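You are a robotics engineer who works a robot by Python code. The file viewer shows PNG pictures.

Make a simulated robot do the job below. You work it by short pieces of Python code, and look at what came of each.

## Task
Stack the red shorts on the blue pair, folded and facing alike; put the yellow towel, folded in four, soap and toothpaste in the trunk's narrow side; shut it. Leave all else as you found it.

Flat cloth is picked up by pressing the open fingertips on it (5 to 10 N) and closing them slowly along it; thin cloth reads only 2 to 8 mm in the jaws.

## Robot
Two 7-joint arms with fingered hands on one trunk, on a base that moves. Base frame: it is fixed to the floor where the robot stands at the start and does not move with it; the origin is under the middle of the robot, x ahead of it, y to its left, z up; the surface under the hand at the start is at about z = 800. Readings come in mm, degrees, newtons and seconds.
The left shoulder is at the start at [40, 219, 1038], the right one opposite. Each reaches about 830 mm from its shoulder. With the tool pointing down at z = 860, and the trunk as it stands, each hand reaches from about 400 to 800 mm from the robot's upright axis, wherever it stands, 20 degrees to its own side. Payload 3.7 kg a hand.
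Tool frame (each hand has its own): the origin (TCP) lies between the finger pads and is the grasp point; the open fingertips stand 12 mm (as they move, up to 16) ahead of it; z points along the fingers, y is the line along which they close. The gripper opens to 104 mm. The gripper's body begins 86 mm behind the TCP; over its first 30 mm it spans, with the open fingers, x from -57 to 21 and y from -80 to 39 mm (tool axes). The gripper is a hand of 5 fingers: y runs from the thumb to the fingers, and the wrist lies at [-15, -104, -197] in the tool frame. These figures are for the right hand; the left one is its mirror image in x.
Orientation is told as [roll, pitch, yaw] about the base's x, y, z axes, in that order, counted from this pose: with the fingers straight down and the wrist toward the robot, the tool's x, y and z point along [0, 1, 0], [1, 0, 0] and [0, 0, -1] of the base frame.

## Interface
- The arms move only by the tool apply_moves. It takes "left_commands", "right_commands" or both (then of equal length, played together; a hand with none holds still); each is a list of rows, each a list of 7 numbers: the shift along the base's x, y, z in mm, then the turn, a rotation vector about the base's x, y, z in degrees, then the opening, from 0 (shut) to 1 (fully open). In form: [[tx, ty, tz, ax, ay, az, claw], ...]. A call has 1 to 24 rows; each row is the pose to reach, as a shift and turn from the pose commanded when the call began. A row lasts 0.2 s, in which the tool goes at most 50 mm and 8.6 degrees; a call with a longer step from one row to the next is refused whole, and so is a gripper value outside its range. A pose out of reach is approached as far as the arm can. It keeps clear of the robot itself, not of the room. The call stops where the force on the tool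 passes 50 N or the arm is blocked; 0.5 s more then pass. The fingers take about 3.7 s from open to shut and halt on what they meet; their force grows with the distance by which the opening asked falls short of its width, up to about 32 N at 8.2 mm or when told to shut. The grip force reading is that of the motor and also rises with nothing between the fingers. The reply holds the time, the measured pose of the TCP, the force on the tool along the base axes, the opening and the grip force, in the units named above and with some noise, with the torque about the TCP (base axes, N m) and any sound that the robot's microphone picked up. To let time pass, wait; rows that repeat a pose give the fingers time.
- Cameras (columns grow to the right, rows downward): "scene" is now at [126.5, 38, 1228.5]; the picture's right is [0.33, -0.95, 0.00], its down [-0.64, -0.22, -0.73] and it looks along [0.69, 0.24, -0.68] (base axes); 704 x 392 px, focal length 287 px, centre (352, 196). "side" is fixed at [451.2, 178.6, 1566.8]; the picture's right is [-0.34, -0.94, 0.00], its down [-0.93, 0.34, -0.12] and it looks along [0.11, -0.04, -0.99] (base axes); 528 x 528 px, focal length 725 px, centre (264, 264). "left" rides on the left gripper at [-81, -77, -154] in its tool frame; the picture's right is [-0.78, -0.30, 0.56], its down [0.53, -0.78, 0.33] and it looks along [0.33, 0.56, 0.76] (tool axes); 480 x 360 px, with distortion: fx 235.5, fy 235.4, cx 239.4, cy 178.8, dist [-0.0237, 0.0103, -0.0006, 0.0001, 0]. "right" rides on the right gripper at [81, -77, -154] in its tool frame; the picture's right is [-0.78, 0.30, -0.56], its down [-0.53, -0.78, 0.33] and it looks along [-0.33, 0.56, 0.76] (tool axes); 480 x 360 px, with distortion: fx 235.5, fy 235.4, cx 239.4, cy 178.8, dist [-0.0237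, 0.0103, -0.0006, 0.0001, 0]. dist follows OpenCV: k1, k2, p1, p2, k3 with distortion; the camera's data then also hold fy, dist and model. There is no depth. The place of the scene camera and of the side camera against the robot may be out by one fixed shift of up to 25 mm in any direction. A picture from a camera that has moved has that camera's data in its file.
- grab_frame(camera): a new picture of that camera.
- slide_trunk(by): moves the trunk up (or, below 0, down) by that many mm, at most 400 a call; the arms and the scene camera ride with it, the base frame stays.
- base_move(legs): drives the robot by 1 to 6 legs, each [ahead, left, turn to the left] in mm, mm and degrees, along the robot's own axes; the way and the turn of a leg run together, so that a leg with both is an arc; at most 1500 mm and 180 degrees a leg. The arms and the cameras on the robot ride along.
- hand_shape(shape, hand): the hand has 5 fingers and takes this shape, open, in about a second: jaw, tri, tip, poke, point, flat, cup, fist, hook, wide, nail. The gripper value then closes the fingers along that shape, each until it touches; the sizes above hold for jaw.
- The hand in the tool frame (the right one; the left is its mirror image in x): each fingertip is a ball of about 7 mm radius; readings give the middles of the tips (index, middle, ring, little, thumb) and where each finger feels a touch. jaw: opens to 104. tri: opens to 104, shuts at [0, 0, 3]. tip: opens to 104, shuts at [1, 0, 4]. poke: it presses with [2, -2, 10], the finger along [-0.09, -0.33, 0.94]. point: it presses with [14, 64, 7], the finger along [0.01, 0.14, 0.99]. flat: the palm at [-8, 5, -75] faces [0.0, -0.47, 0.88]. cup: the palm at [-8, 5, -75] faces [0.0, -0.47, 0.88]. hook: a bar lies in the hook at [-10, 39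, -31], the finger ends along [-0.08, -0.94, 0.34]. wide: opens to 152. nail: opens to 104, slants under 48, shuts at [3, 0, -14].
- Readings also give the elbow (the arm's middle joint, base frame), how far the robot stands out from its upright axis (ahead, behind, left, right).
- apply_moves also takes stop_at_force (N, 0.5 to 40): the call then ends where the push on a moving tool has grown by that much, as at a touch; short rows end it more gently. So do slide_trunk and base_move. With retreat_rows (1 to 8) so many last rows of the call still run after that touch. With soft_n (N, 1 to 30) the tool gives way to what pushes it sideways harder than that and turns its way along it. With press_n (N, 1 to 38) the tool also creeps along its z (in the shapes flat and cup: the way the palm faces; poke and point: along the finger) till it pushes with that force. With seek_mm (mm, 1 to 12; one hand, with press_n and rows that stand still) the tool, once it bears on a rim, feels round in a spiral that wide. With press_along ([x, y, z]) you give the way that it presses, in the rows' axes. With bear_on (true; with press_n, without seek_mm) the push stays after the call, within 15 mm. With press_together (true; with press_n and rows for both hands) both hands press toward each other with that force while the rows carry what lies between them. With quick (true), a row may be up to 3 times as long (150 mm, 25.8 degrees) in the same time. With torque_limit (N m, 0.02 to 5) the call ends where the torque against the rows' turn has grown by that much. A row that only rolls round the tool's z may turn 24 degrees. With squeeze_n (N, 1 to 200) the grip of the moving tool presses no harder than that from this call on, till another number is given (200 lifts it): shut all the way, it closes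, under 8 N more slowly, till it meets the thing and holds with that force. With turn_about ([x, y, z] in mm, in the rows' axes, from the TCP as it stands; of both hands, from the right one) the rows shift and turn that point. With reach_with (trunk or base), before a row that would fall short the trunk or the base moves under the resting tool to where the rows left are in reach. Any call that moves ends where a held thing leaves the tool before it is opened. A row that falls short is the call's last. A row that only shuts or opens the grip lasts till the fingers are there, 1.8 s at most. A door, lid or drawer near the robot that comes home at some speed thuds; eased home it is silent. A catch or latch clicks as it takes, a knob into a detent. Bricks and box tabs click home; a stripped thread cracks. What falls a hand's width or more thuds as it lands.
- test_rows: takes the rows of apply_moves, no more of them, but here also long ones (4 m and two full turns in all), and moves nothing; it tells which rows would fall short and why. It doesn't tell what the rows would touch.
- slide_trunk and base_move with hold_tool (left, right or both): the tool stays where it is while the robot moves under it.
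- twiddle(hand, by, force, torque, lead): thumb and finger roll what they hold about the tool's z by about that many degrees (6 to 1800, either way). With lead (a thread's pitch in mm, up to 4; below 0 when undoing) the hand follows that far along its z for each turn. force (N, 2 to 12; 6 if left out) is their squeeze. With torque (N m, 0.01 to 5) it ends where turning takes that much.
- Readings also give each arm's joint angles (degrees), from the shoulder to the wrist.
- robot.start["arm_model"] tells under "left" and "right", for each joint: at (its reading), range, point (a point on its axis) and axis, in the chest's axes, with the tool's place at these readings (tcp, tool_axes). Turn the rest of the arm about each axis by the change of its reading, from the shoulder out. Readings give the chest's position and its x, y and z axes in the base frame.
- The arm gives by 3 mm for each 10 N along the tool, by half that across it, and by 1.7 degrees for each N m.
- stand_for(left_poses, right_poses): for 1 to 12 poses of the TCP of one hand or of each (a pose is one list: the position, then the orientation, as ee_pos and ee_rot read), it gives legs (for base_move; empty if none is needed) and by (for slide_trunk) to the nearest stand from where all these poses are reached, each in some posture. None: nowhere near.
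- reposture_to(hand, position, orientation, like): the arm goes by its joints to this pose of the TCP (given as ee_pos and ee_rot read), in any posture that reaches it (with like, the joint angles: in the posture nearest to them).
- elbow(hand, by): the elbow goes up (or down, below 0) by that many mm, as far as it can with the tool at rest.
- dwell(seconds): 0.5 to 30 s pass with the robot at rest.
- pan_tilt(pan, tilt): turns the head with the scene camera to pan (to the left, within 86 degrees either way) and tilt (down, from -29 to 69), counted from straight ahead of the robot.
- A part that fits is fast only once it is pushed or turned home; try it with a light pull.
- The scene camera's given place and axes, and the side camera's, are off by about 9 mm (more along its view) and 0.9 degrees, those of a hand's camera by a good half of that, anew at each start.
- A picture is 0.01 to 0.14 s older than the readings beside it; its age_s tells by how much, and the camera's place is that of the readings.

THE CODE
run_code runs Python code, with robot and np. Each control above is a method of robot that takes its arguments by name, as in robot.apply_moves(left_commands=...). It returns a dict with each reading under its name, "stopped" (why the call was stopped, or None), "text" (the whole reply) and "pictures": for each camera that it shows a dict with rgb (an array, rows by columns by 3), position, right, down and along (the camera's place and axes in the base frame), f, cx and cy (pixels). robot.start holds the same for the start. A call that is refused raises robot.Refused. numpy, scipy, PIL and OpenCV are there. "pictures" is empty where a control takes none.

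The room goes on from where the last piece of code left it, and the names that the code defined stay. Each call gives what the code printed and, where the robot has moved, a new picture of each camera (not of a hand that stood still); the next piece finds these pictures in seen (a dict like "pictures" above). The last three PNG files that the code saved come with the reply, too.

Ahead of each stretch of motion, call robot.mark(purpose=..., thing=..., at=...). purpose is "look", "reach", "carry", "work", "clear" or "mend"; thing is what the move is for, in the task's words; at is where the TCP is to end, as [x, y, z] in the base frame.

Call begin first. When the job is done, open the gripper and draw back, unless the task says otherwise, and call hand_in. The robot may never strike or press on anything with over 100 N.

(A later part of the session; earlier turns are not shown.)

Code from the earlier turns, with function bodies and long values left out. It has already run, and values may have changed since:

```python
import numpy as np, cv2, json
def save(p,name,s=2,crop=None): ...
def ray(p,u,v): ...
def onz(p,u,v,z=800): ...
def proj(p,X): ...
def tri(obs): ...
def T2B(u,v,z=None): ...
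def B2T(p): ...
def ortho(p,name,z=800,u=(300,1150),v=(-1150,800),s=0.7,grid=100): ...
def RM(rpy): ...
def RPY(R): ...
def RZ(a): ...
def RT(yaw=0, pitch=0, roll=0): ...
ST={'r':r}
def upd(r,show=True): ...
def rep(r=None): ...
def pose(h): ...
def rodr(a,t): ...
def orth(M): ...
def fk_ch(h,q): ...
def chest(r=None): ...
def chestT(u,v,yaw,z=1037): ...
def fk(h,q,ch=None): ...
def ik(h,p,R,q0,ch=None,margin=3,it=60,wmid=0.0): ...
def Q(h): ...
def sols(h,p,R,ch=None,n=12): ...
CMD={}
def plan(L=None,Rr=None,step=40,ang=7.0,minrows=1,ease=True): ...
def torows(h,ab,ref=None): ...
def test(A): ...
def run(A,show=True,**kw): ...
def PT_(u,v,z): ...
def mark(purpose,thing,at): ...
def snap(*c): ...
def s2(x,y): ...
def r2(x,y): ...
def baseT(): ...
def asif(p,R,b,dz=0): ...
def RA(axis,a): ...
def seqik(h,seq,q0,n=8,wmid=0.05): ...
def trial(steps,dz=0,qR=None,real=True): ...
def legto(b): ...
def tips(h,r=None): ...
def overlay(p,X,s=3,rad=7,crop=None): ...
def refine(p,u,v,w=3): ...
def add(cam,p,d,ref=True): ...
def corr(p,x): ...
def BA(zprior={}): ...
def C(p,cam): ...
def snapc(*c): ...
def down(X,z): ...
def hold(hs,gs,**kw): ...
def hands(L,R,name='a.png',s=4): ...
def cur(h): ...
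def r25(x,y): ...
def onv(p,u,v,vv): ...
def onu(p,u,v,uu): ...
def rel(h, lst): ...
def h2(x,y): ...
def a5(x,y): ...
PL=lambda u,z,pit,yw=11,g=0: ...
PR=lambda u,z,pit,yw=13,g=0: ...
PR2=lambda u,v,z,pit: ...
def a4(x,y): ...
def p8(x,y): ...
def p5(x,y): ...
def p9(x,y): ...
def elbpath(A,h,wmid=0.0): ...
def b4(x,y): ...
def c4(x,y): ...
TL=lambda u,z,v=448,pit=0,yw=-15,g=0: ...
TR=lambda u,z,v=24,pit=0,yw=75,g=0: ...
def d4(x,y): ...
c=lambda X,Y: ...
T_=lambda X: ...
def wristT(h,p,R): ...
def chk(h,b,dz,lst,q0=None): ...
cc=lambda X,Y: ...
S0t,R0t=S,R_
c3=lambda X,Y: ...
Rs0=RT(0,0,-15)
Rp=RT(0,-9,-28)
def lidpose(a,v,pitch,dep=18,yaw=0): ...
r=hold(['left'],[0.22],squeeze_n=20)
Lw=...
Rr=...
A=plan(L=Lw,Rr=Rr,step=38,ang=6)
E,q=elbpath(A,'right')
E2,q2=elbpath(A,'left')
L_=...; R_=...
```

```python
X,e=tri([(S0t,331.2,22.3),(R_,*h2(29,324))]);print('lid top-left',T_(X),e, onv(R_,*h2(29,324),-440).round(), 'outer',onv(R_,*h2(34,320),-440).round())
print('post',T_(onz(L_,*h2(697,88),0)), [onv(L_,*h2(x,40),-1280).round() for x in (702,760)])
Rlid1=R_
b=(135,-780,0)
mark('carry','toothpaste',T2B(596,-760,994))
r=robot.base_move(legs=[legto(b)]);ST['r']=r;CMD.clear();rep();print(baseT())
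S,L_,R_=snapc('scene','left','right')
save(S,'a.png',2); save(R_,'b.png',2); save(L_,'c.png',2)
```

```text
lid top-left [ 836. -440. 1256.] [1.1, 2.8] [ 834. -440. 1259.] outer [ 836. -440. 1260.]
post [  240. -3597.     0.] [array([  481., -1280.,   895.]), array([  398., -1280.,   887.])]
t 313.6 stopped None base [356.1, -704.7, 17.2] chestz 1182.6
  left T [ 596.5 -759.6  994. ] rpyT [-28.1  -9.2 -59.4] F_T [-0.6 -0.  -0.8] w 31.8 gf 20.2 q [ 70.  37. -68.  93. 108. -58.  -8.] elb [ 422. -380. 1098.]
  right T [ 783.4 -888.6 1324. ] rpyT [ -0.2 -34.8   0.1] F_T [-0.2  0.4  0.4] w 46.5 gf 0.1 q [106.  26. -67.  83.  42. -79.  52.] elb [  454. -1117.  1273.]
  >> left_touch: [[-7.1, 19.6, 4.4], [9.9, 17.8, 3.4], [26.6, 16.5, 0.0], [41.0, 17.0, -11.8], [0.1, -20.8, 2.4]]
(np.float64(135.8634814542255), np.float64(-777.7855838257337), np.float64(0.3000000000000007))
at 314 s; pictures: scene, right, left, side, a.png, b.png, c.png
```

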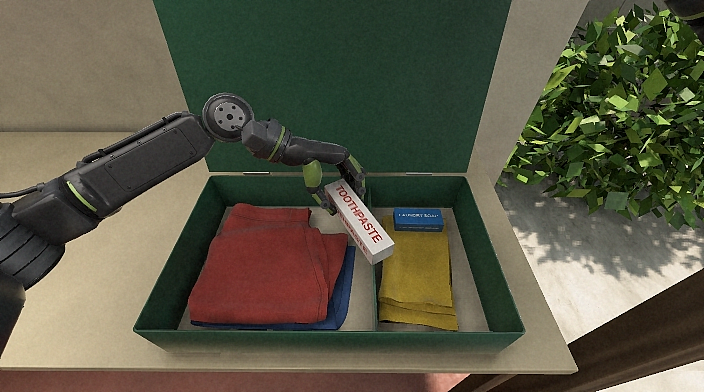

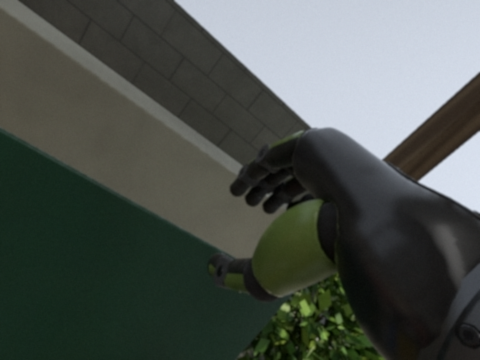

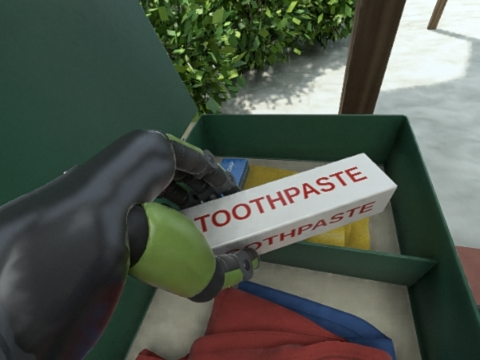

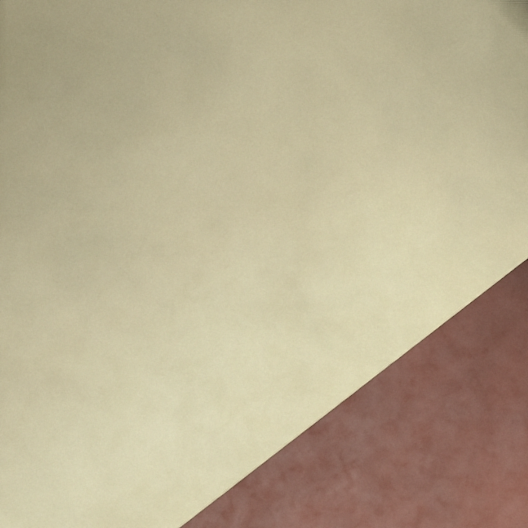

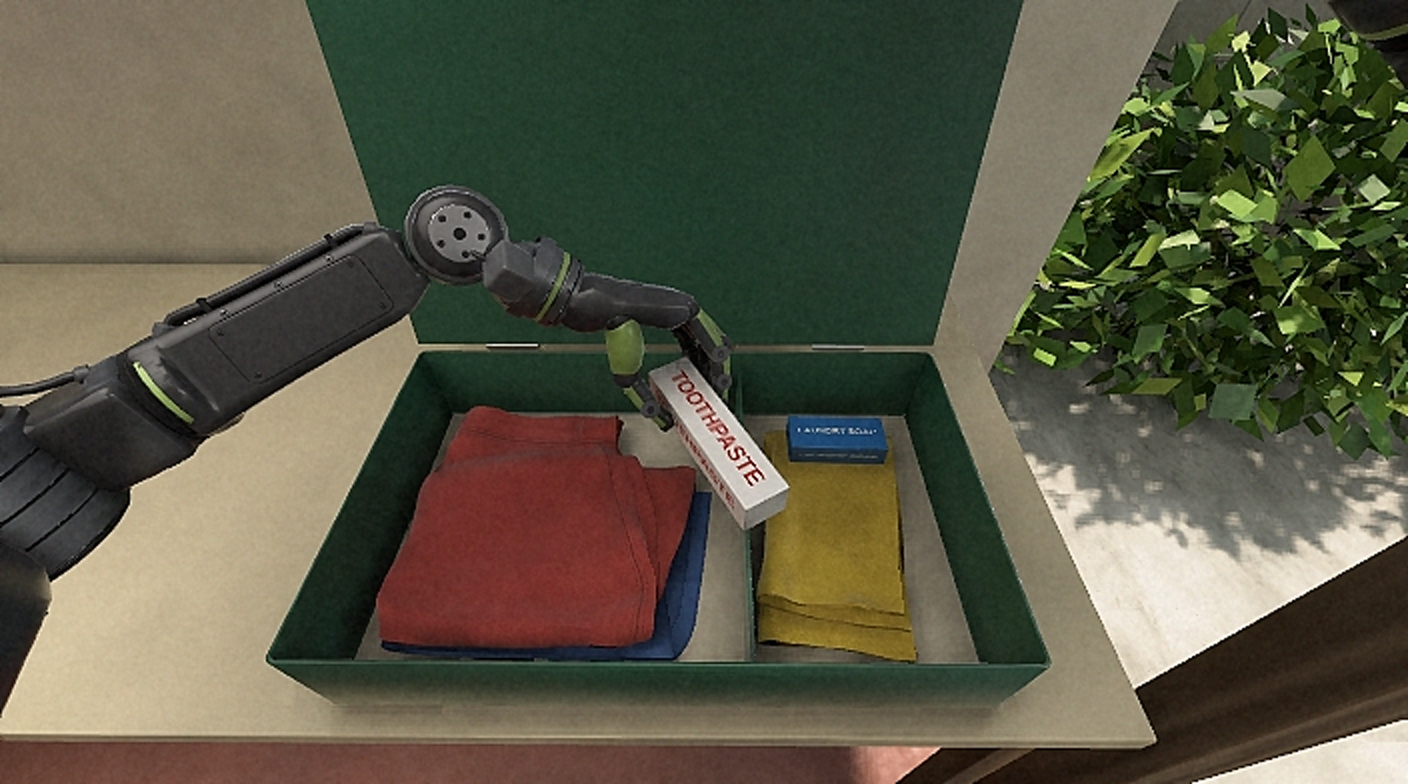

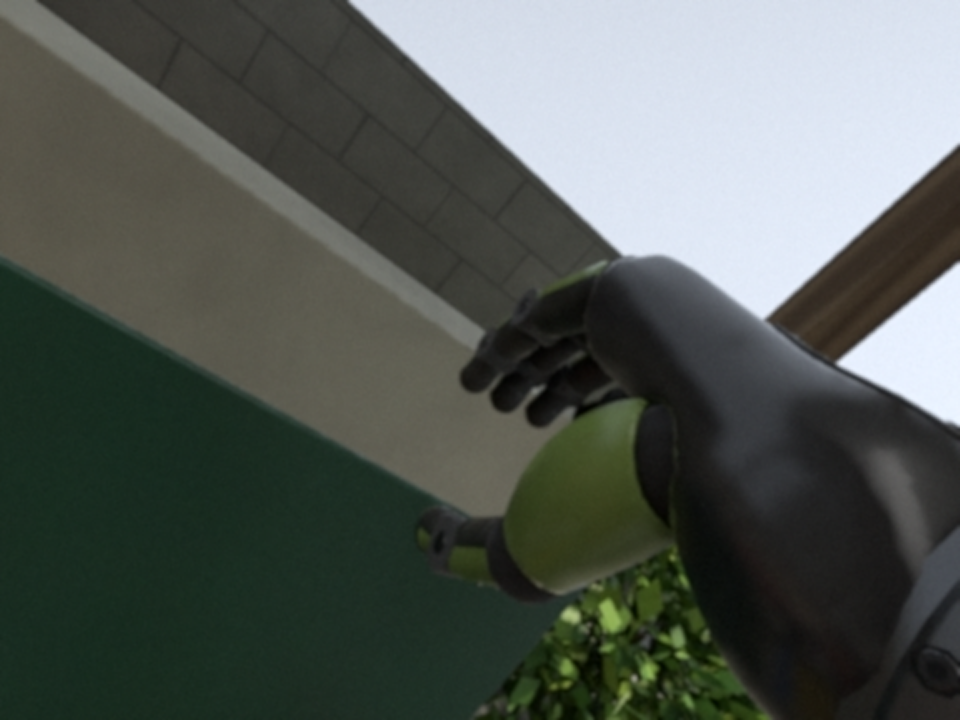

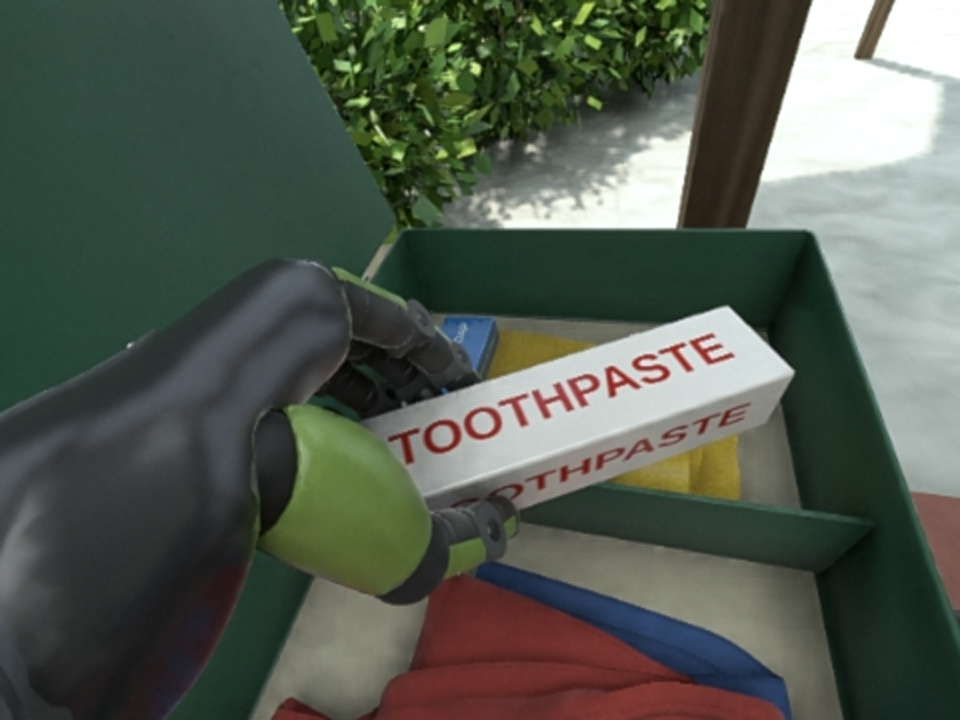

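```python
print('soap',T_(onz(S,*h2(790,462),822)),T_(onz(S,*h2(886,462),822)),'towel',T_(onz(S,*h2(762,598),820)),T_(onz(S,*h2(903,612),820)))
Rq=RT(-88,-9,-28)
Lw=[(T2B(586,-865,975),RT(-80,-9,-28),0.22),(T2B(582,-910,915),Rq,0.22),(T2B(582,-912,862),Rq,0.22)]
A=plan(L=Lw,step=28,ang=5)
E2,q2=elbpath(A,'left');print(E2[[0,-1]],q2)
if test(A):
    mark('carry','toothpaste',T2B(582,-912,842))
    run(A)
    S,L_=snapc('scene','left')
    save(S,'a.png',3,crop=(180,90,560,370)); save(L_,'c.png',2)
```

```text
soap [ 665. -875.  822.] [ 666. -986.  822.] towel [ 503. -834.  820.] [ 491. -967.  820.]
[[ 431. -394. 1097.  627. -609. 1142.    0.]
 [ 463. -590. 1053.  683. -779. 1011.    0.]] [ 65.  -2. -73.  44. 113. -72. -49.]
10 rows: every row is in reach
t 316.6 stopped None base [356.1, -704.7, 17.2] chestz 1182.6
  left T [ 581.5 -911.7  862.4] rpyT [-27.9  -9.  -87.8] F_T [-1.1 -0.1 -0.8] w 32.4 gf 20.0 q [ 67.  -1. -78.  46. 118. -69. -49.] elb [ 465. -582. 1062.]
  right T [ 783.7 -889.  1323.8] rpyT [ -0.2 -34.8   0.1] F_T [0.1 0.3 0.6] w 46.5 gf 0.0 q [106.  26. -67.  83.  42. -79.  52.] elb [  454. -1117.  1273.]
  >> left_touch: [[-5.5, 19.3, 3.4], [10.3, 18.9, 2.6], [26.4, 15.9, -0.5], [41.6, 16.9, -12.8], [0.1, -21.5, 2.6]]
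at 317 s; pictures: scene, left, side, a.png, c.png
```

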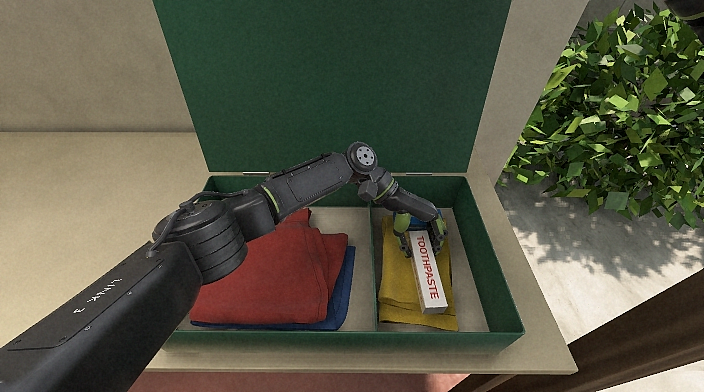

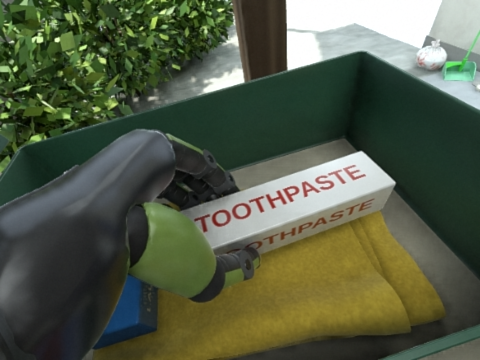

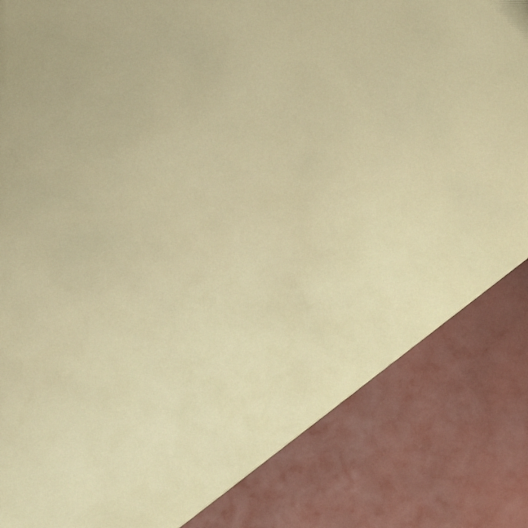

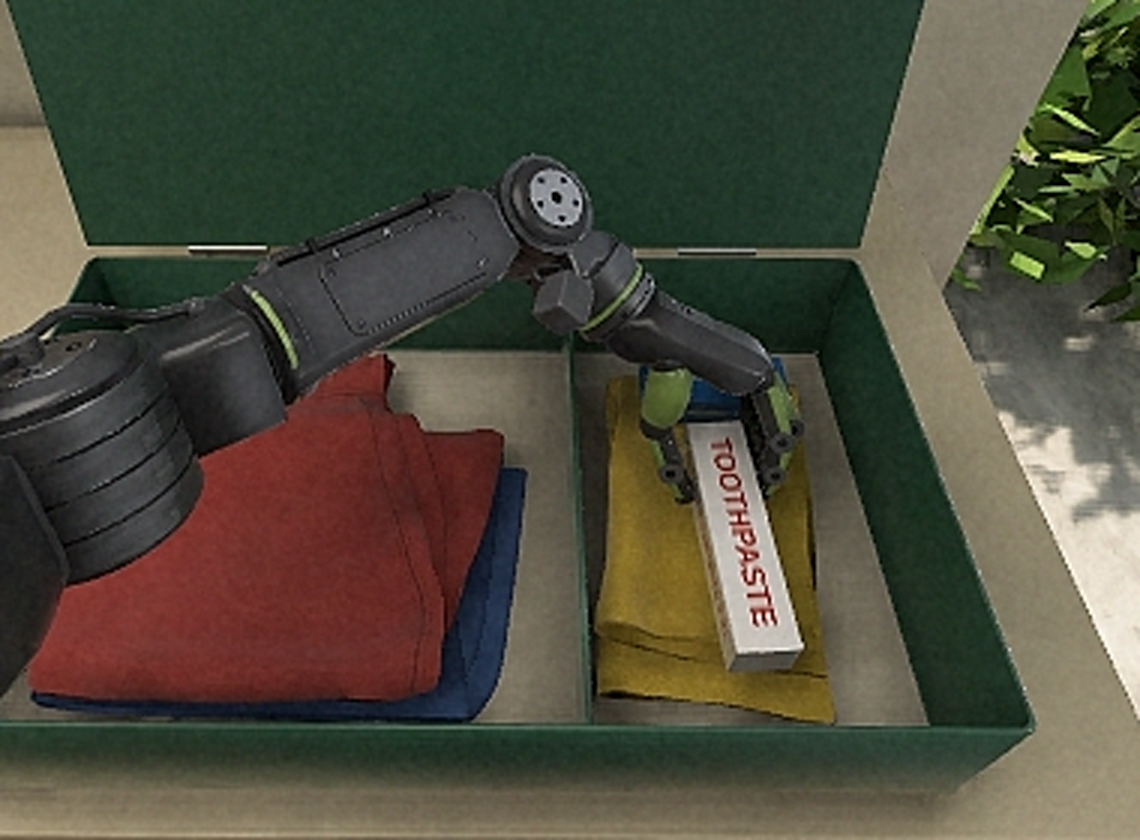

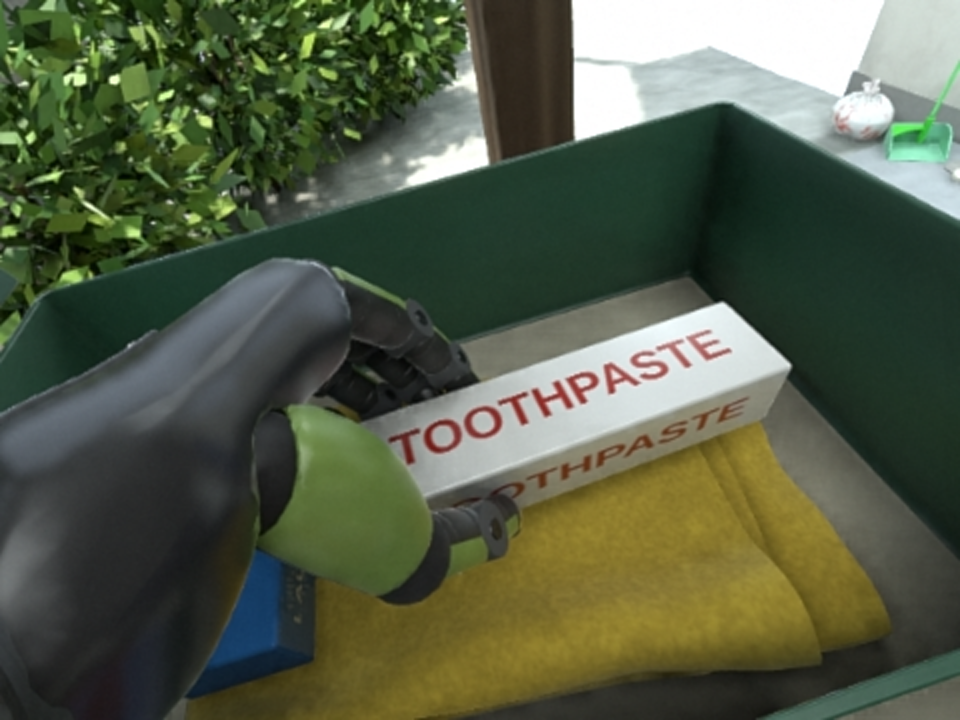

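```python
r=robot.apply_moves(left_commands=rel('left',[(0,0,-3.0*k,.22) for k in range(1,10)]),stop_at_force=2.5);ST['r']=r;CMD.pop('left',None);rep()
if r['stopped']:
    mark('clear','toothpaste',T2B(520,-350,1010))
    hold(['left'],[0.52]);rep()
S,L_=snapc('scene','left')
save(L_,'c.png',2)
```

```text
t 318.9 stopped stopped in row 9 (left hand): the force on the tool changed by as much as was asked; the commanded pose now lies on the row's line, as far along as the tool got base [356.1, -704.7, 17.2] chestz 1182.3
  left T [ 582.  -911.6  841.7] rpyT [-28.1  -9.  -87.8] F_T [-0.4  0.1  1.3] w 32.7 gf 19.5 q [ 66.  -3. -82.  42. 122. -68. -53.] elb [ 463. -591. 1059.]
  right T [ 783.8 -888.8 1323.8] rpyT [ -0.2 -34.8   0.1] F_T [0.2 0.3 0.5] w 46.5 gf 0.0 q [106.  26. -67.  83.  42. -79.  52.] elb [  454. -1117.  1273.]
  >> left_touch: [[-6.2, 18.7, 2.7], [10.8, 18.2, 2.3], [27.3, 16.8, -0.4], [41.0, 17.6, -11.9], [-0.1, -21.0, 2.8]]
t 320.1 stopped None base [356.1, -704.7, 17.2] chestz 1182.3
  left T [ 581.5 -911.6  841.2] rpyT [-28.   -9.  -87.8] F_T [-0.1 -0.1 -0.1] w 53.7 gf 0.1 q [ 66.  -2. -82.  42. 122. -68. -53.] elb [ 462. -590. 1059.]
  right T [ 783.5 -888.9 1323.9] rpyT [ -0.2 -34.8   0.1] F_T [-0.1  0.4  0.6] w 46.5 gf 0.2 q [106.  26. -67.  83.  42. -79.  52.] elb [  454. -1117.  1273.]
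at 320 s; pictures: scene, left, side, c.png
```

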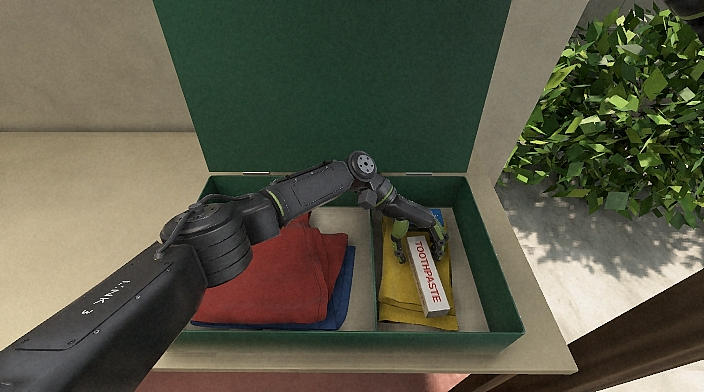

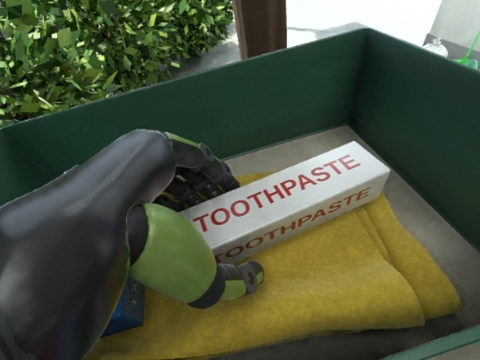

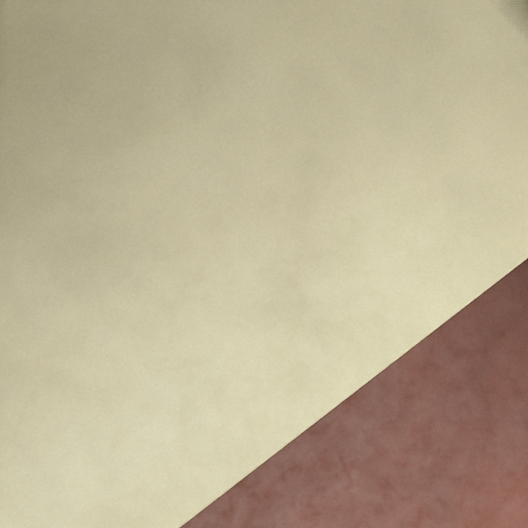

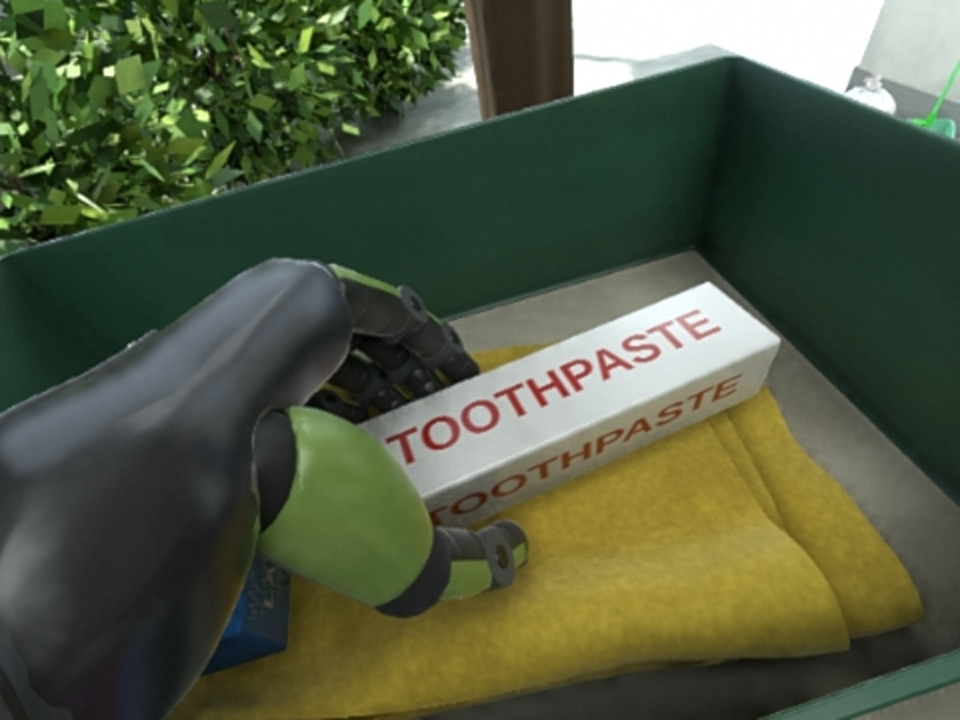

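```python
H=np.array([764.5,913.]);LL=351.5;VV=-895
def lidframe(a):
    a=np.radians(a);return np.array([-np.cos(a),np.sin(a)]),np.array([np.sin(a),np.cos(a)])
def tcp_from_thumb(th,pitch,D=38):
    p=np.radians(-pitch);y=np.array([np.cos(p),np.sin(p)]);z=np.array([np.sin(p),-np.cos(p)])
    return th+y*D/2-z*2.5
def lidtcp(a,pitch,dep,D=38,n=-11):
    er,nn=lidframe(a);t=tcp_from_thumb(H+(LL-dep)*er+n*nn,pitch,D);return (round(float(t[0]),1),VV,round(float(t[1]),1)),RT(0,pitch)
start=lidtcp(102.3,-18,40,38,-20);print(start[0])
b=baseT()
q=chk('right',b,44,[((815,VV,1300),RT(0,-22)),start])
b3=(b[0]-160,b[1],b[2])
arc=[lidtcp(a,p,d) for a,p,d in [(72,-18,22),(60,-24,22),(45,-32,22),(30,-40,20),(15,-47,16),(3,-51,10)]]+[((385,VV,925),RT(0,-51))]
chk('right',b3,44,arc,q)
chk('left',b,44,[((578,-905,940),RT(-86,-9,-26)),((560,-700,1030),RT(-55,-9,-15)),((520,-350,1040),RT(-20,-10,0))])
# the thumb's last link, from the left hand as it stands
save(S,'a.png',8,crop=(370,190,470,290))
```

```text
(828.6, -895, 1229.9)
   r (815, -895, 1300) [106.  23. -74.  70.  54. -75.  47.] 0 0 elb [  464. -1102.  1315.] wr [ 644. -910. 1444.]
   r (828.6, -895, 1229.9) [101.  23. -77.  69.  53. -71.  48.] 0 0 elb [  471. -1103.  1286.] wr [ 668. -910. 1385.]
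   r (669.5, -895, 1231.2) [100.  23. -76.  69.  53. -72.  48.] 0 0 elb [  312. -1102.  1285.] wr [ 509. -910. 1387.]
   r (606.6, -895, 1202.9) [ 97.  33. -79.  96.  43. -76.  64.] 0 0 elb [  290. -1156.  1265.] wr [ 431. -910. 1341.]
   r (538.5, -895, 1150.4) [ 89.  41. -82. 120.  26. -82.  79.] 0 0 elb [  270. -1191.  1225.] wr [ 345. -910. 1262.]
   r (484.9, -895, 1083.4) [ 67.  43. -79. 133.  -2. -89.  82.] 0 0 elb [  245. -1200.  1135.] wr [ 278. -910. 1167.]
   r (448.7, -895, 1004.8) [ 29.  39. -64. 132. -36. -78.  74.] 0 0 elb [  150. -1185.  1006.] wr [ 233. -910. 1063.]
   r (432.9, -895, 936.2) [  7.  33. -53. 123. -58. -61.  79.] 0 0 elb [   61. -1159.   955.] wr [ 214. -910.  979.]
   r (385, -895, 925) [ -6.  32. -49. 126. -67. -58.  80.] 0 0 elb [    3. -1153.   949.] wr [ 166. -910.  968.]
   l (578, -905, 940) [ 62.   2. -64.  58. 102. -73. -38.] 0 0 elb [ 459. -563. 1086.] wr [ 669. -768. 1092.]
   l (560, -700, 1030) [ 58.  49. -55. 114.  87. -60.   4.] 0 0 elb [ 365. -330. 1120.] wr [ 538. -554. 1198.]
   l (520, -350, 1040) [ 49. 109. -61. 118. 110. -29. -19.] 0 0 elb [ 115. -255. 1292.] wr [ 396. -289. 1216.]
at 320 s; pictures: a.png
```

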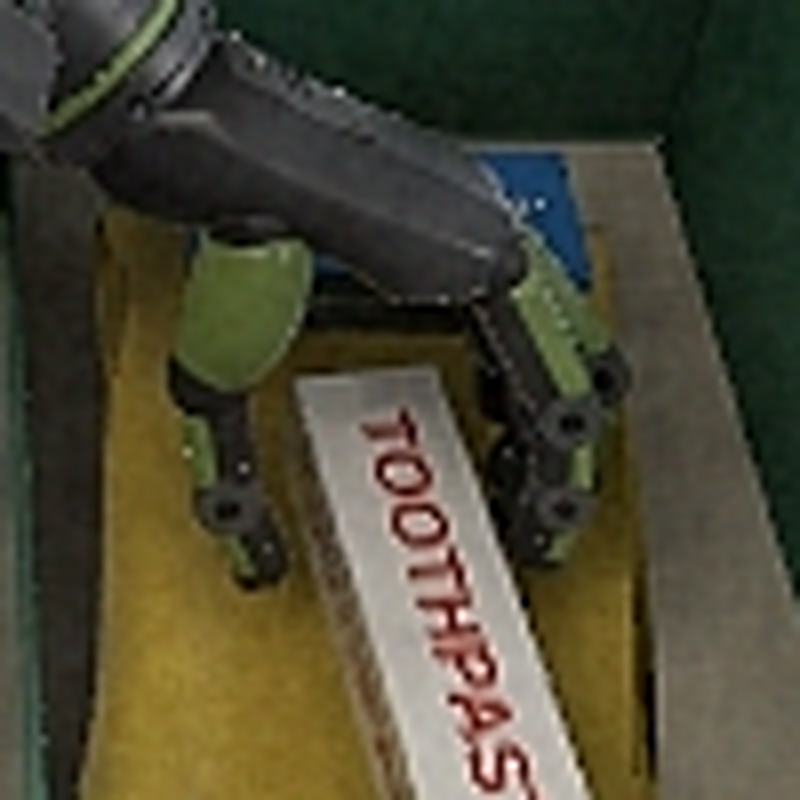

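```python
Lw=[(T2B(583,-910,890),RT(-87,-9,-28),0.52),(T2B(578,-850,985),RT(-78,-9,-24),0.55),(T2B(565,-600,1010),RT(-60,-10,-14),0.65),(T2B(555,-330,1005),RT(-42,-12,-4),0.75)]
Rr=[(T2B(786,-889,1323),RT(0,-34),0.45),(T2B(795,-891,1317),RT(0,-31),0.47),(T2B(812,-893,1303),RT(0,-26),0.5),(T2B(828,-895,1285),RT(0,-21),0.52)]
A=plan(L=Lw,Rr=Rr,step=38,ang=6)
E,q=elbpath(A,'right');print(E[[0,-1]],q);E2,q2=elbpath(A,'left');print(E2[::4],q2)
if test(A):
    mark('clear','toothpaste',Lw[-1][0])
    run(A)
    print([T_(t) for t in tips('right')])
    S,L_,R_=snapc('scene','left','right')
    save(S,'a.png',4,crop=(120,160,540,360)); save(R_,'b.png',2); save(L_,'c.png',2)
```

```text
[[  458. -1117.  1272.   586.  -904.  1427.     0.]
 [  471. -1073.  1277.   660.  -910.  1432.     0.]] [107.  17. -67.  59.  52. -77.  38.]
[[ 469. -585. 1065.  682. -778. 1008.    0.]
 [ 473. -467. 1128.  644. -706. 1140.    0.]
 [ 398. -336. 1150.  588. -559. 1170.    0.]
 [ 290. -265. 1164.  540. -419. 1178.    0.]
 [ 204. -244. 1181.  494. -290. 1179.    0.]] [ 74.  93. -76.  91. 133. -58. -56.]
20 rows: every row is in reach
t 325.2 stopped None base [356.1, -704.7, 17.2] chestz 1181.4
  left T [ 555.4 -329.4 1005. ] rpyT [ -4.1 -11.6 -42.1] F_T [0.2 0.2 0.2] w 77.7 gf 0.2 q [ 68.  93. -70.  92. 132. -58. -55.] elb [ 175. -240. 1188.]
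  right T [ 827.8 -892.  1285.2] rpyT [ -0.1 -21.    0.3] F_T [-0.4  0.2  0.2] w 53.1 gf 0.1 q [106.  17. -66.  59.  51. -77.  38.] elb [  468. -1071.  1277.]
[array([ 861., -886., 1294.]), array([ 861., -903., 1294.]), array([ 860., -919., 1297.]), array([ 858., -935., 1309.]), array([ 796., -892., 1270.])]
at 325 s; pictures: scene, right, left, side, a.png, b.png, c.png
```

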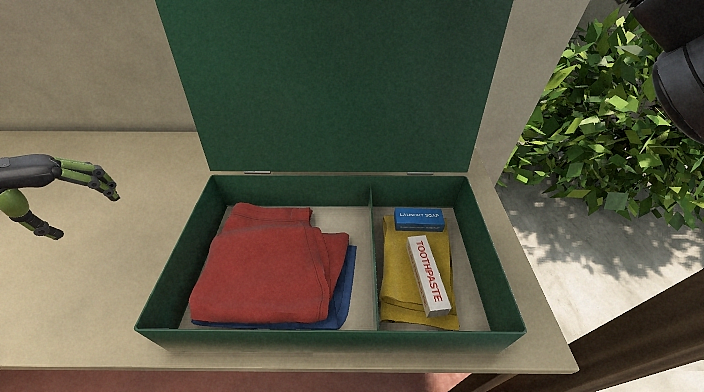

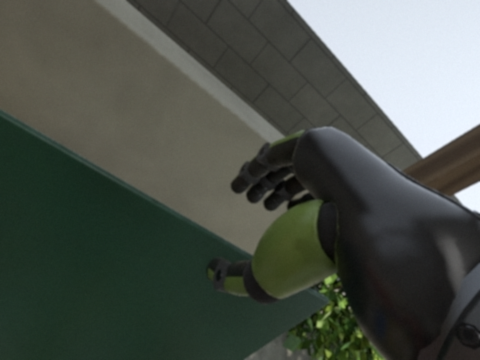

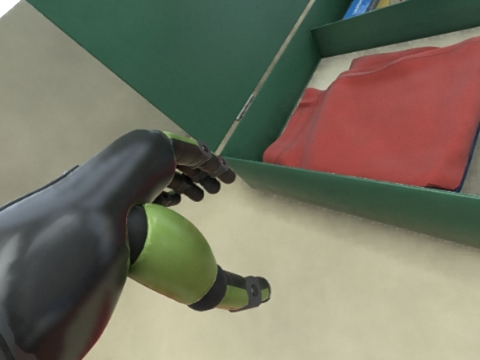

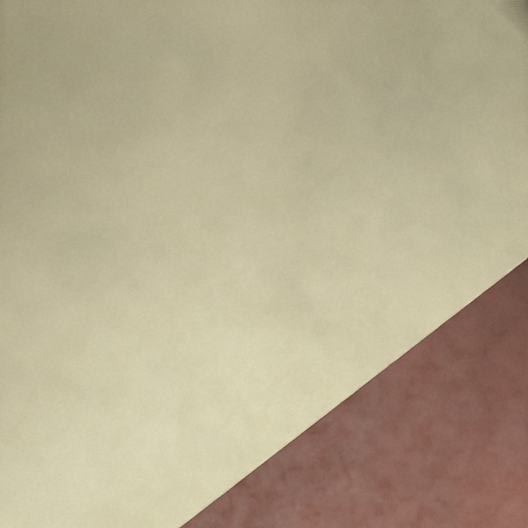

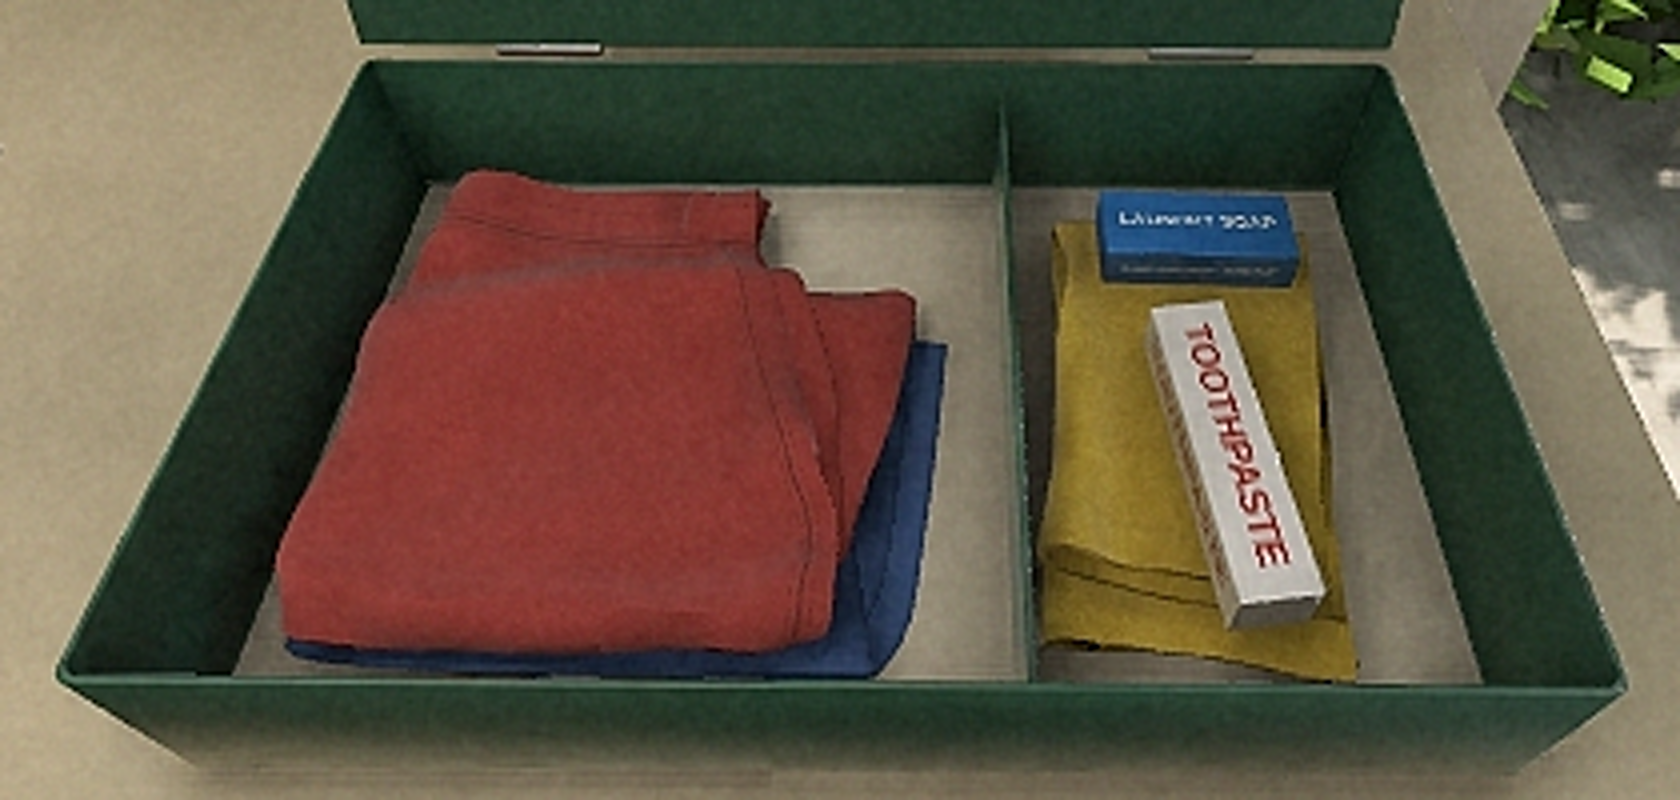

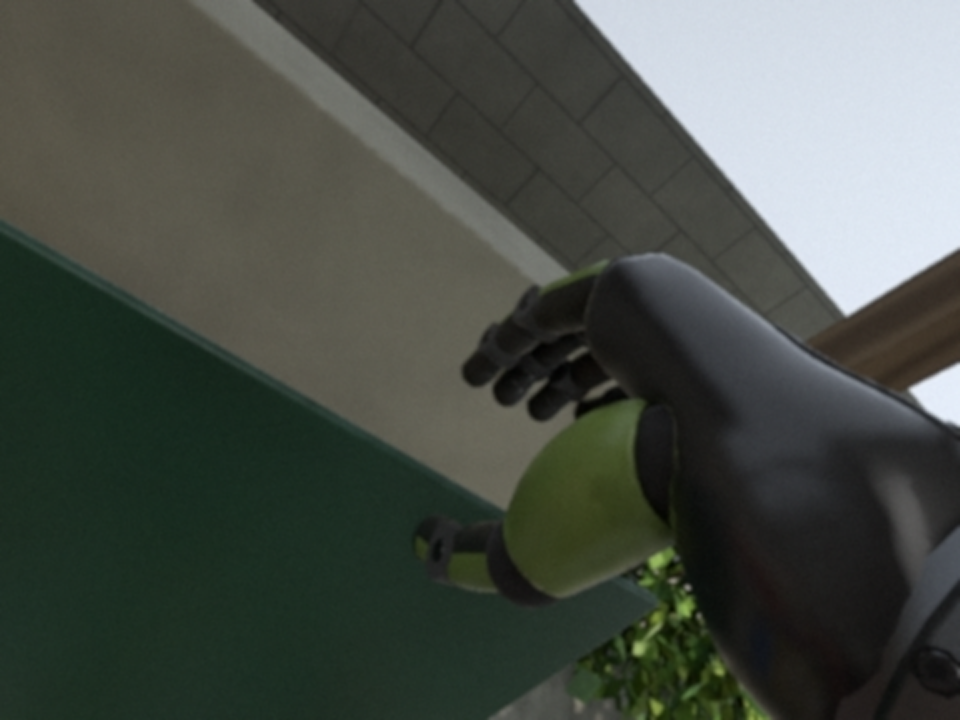

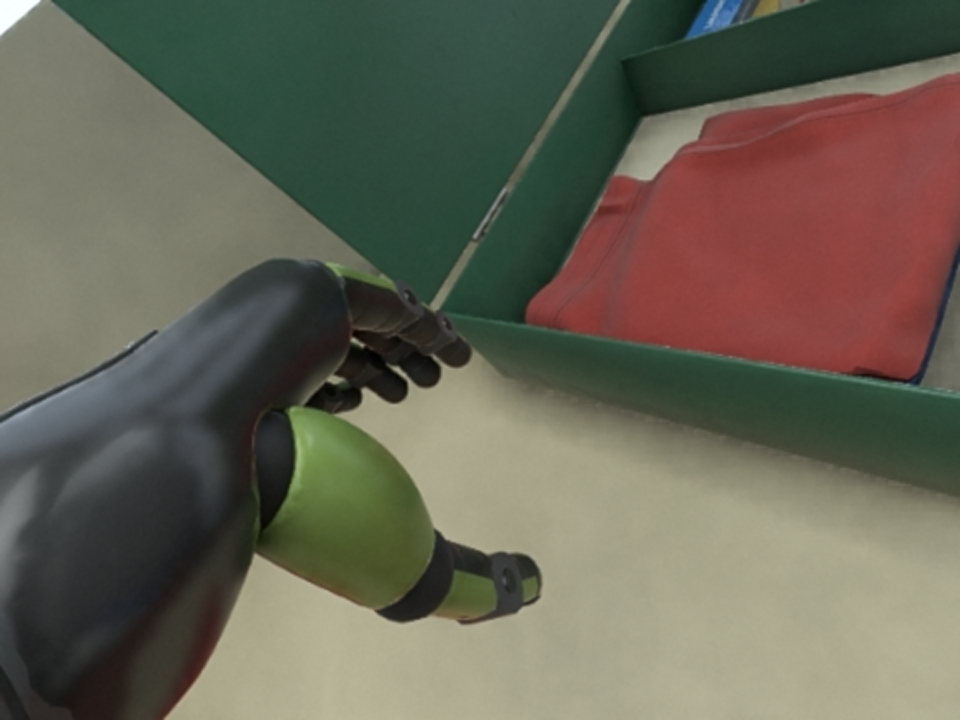

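```python
for z in (1254,1258,1262):
    print(z,'inner',[T_(onz(R_,*h2(*p),z)) for p in [(2,232),(300,404),(480,506),(655,605)]],'outer',[T_(onz(R_,*h2(*p),z-1)) for p in [(2,222),(300,396),(480,499)]], 'first view',T_(onz(Rlid1,*h2(29,324),z)))
c4=lambda X,Y:(120+X/4-0.5,160+Y/4-0.5)
print('rim front outer',[T_(onz(S,*c4(*p),909)) for p in [(58,682),(800,686),(1626,690)]],'bottom',[T_(onz(S,*c4(*p),801)) for p in [(200,768),(1515,770)]])
print('rim back',[T_(onz(S,*c4(*p),909)) for p in [(365,61),(1390,66)]])
```

```text
1254 inner [array([ 836., -731., 1254.]), array([ 836., -834., 1254.]), array([ 836., -921., 1254.]), array([  836., -1041.,  1254.])] outer [array([ 841., -728., 1253.]), array([ 840., -832., 1253.]), array([ 841., -922., 1253.])] first view [ 840. -437. 1254.]
1258 inner [array([ 833., -734., 1258.]), array([ 832., -833., 1258.]), array([ 833., -918., 1258.]), array([  832., -1034.,  1258.])] outer [array([ 837., -730., 1257.]), array([ 837., -832., 1257.]), array([ 837., -919., 1257.])] first view [ 835. -439. 1258.]
1262 inner [array([ 829., -736., 1262.]), array([ 829., -833., 1262.]), array([ 829., -915., 1262.]), array([  829., -1028.,  1262.])] outer [array([ 833., -733., 1261.]), array([ 833., -831., 1261.]), array([ 833., -916., 1261.])] first view [ 830. -442. 1262.]
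rim front outer [array([ 409., -451.,  909.]), array([ 412., -729.,  909.]), array([  415., -1037.,   909.])] bottom [array([ 409., -455.,  801.]), array([  416., -1036.,   801.])]
rim back [array([ 754., -444.,  909.]), array([  758., -1039.,   909.])]
at 325 s; pictures: none, as the robot has not moved
```

```python
H=np.array([763.5,913.])
A=plan(Rr=[(T2B(831,-893,1255),RT(0,-19),0.36),(T2B(829,-893,1229),RT(0,-18),0.2)],step=8,ang=3,minrows=9)
if test(A):
    mark('reach',"trunk's lid",T2B(829,-893,1229))
    run(A,stop_at_force=8)
    print([T_(t) for t in tips('right')])
    S,R_=snapc('scene','right')
    save(R_,'b.png',2)
```

```text
9 rows: every row is in reach
t 328.1 stopped None base [356.1, -704.7, 17.2] chestz 1182.1
  left T [ 554.8 -330.1 1005. ] rpyT [ -4.1 -11.7 -42.1] F_T [ 0.1 -0.   0. ] w 77.7 gf 0.0 q [ 68.  93. -70.  92. 132. -58. -55.] elb [ 175. -240. 1188.]
  right T [ 828.2 -893.2 1229.7] rpyT [  0.1 -18.1  -0.3] F_T [-2.3  0.7  1.5] w 24.6 gf 5.2 q [101.  20. -68.  64.  51. -76.  42.] elb [  472. -1085.  1250.]
  >> right_touch: [-, -, -, -, [0.2, -11.1, 4.8]]
[array([ 846., -887., 1232.]), array([ 847., -904., 1233.]), array([ 842., -921., 1234.]), array([ 841., -936., 1247.]), array([ 813., -893., 1222.])]
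at 328 s; pictures: scene, right, side, b.png
```

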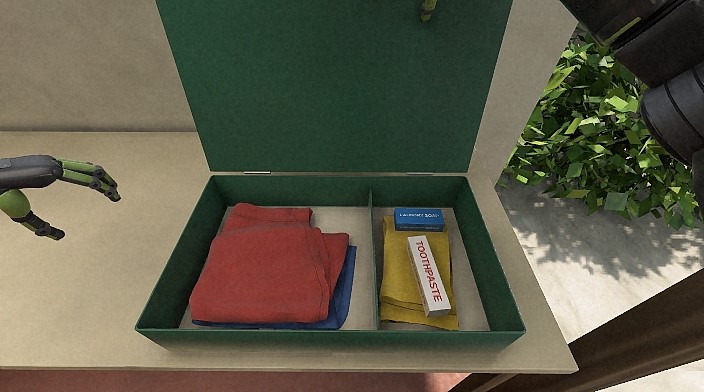

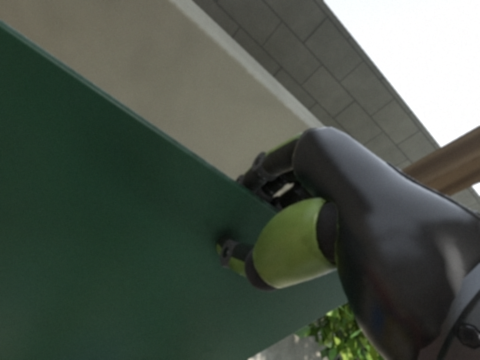

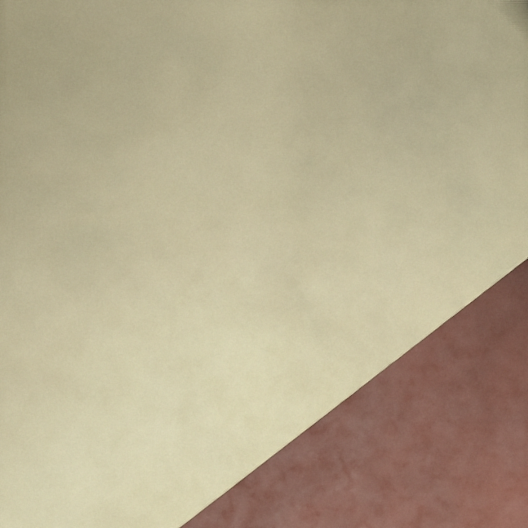

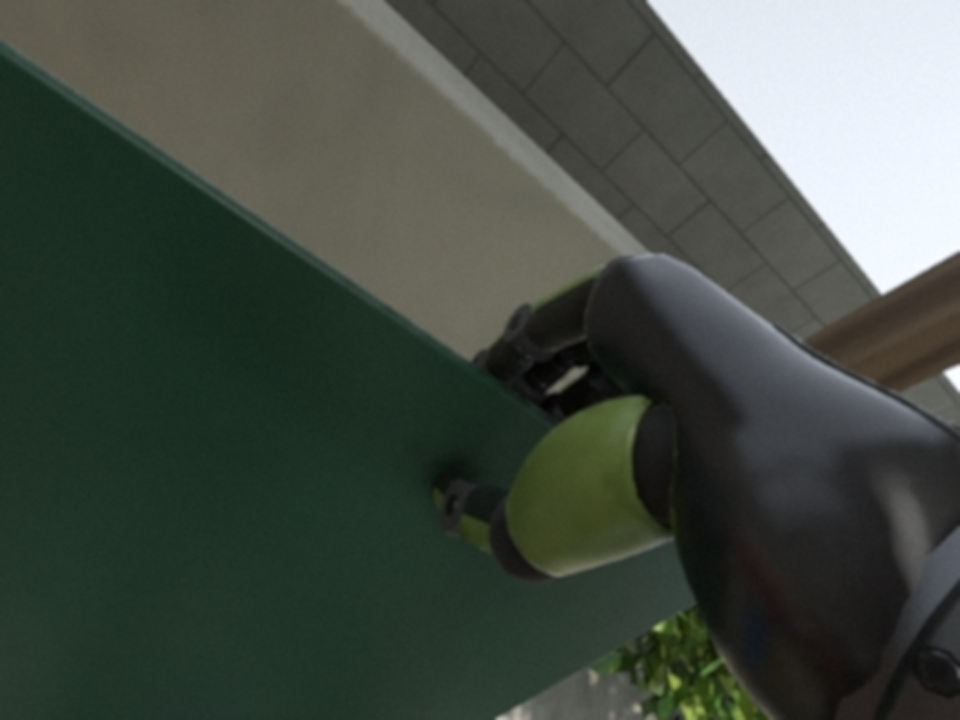

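```python
mark('work',"trunk's lid",T2B(668,-893,1230))
r=robot.base_move(legs=[[-160,0,0]],stop_at_force=12);ST['r']=r;CMD.clear();rep();print(baseT())
print([T_(t) for t in tips('right')]); print([l for l in r['text'].split('\n') if 'sound' in l or 'hear' in l])
S,R_,L_=snapc('scene','right','left')
save(S,'a.png',2);save(R_,'b.png',2)
```

```text
t 334.7 stopped None base [199.7, -753.0, 17.0] chestz 1182.3
  left T [ 395.3 -331.  1004.8] rpyT [ -4.1 -11.6 -42. ] F_T [0.  0.1 0.1] w 77.7 gf 0.1 q [ 68.  93. -70.  92. 132. -58. -55.] elb [  16. -241. 1189.]
  right T [ 669.  -894.1 1229.2] rpyT [  0.1 -18.2  -0.2] F_T [-2.3 -0.9 -0.8] w 21.0 gf 0.0 q [101.  20. -68.  64.  51. -76.  42.] elb [  313. -1086.  1250.]
  >> right_touch: [-, -, -, -, [0.1, -13.1, 2.9]]
(np.float64(-27.823079043179888), np.float64(-778.5338568569493), np.float64(0.10000000000000142))
[array([ 686., -888., 1231.]), array([ 687., -905., 1231.]), array([ 686., -921., 1234.]), array([ 683., -936., 1248.]), array([ 652., -894., 1221.])]
[]
at 335 s; pictures: scene, right, left, side, a.png, b.png
```

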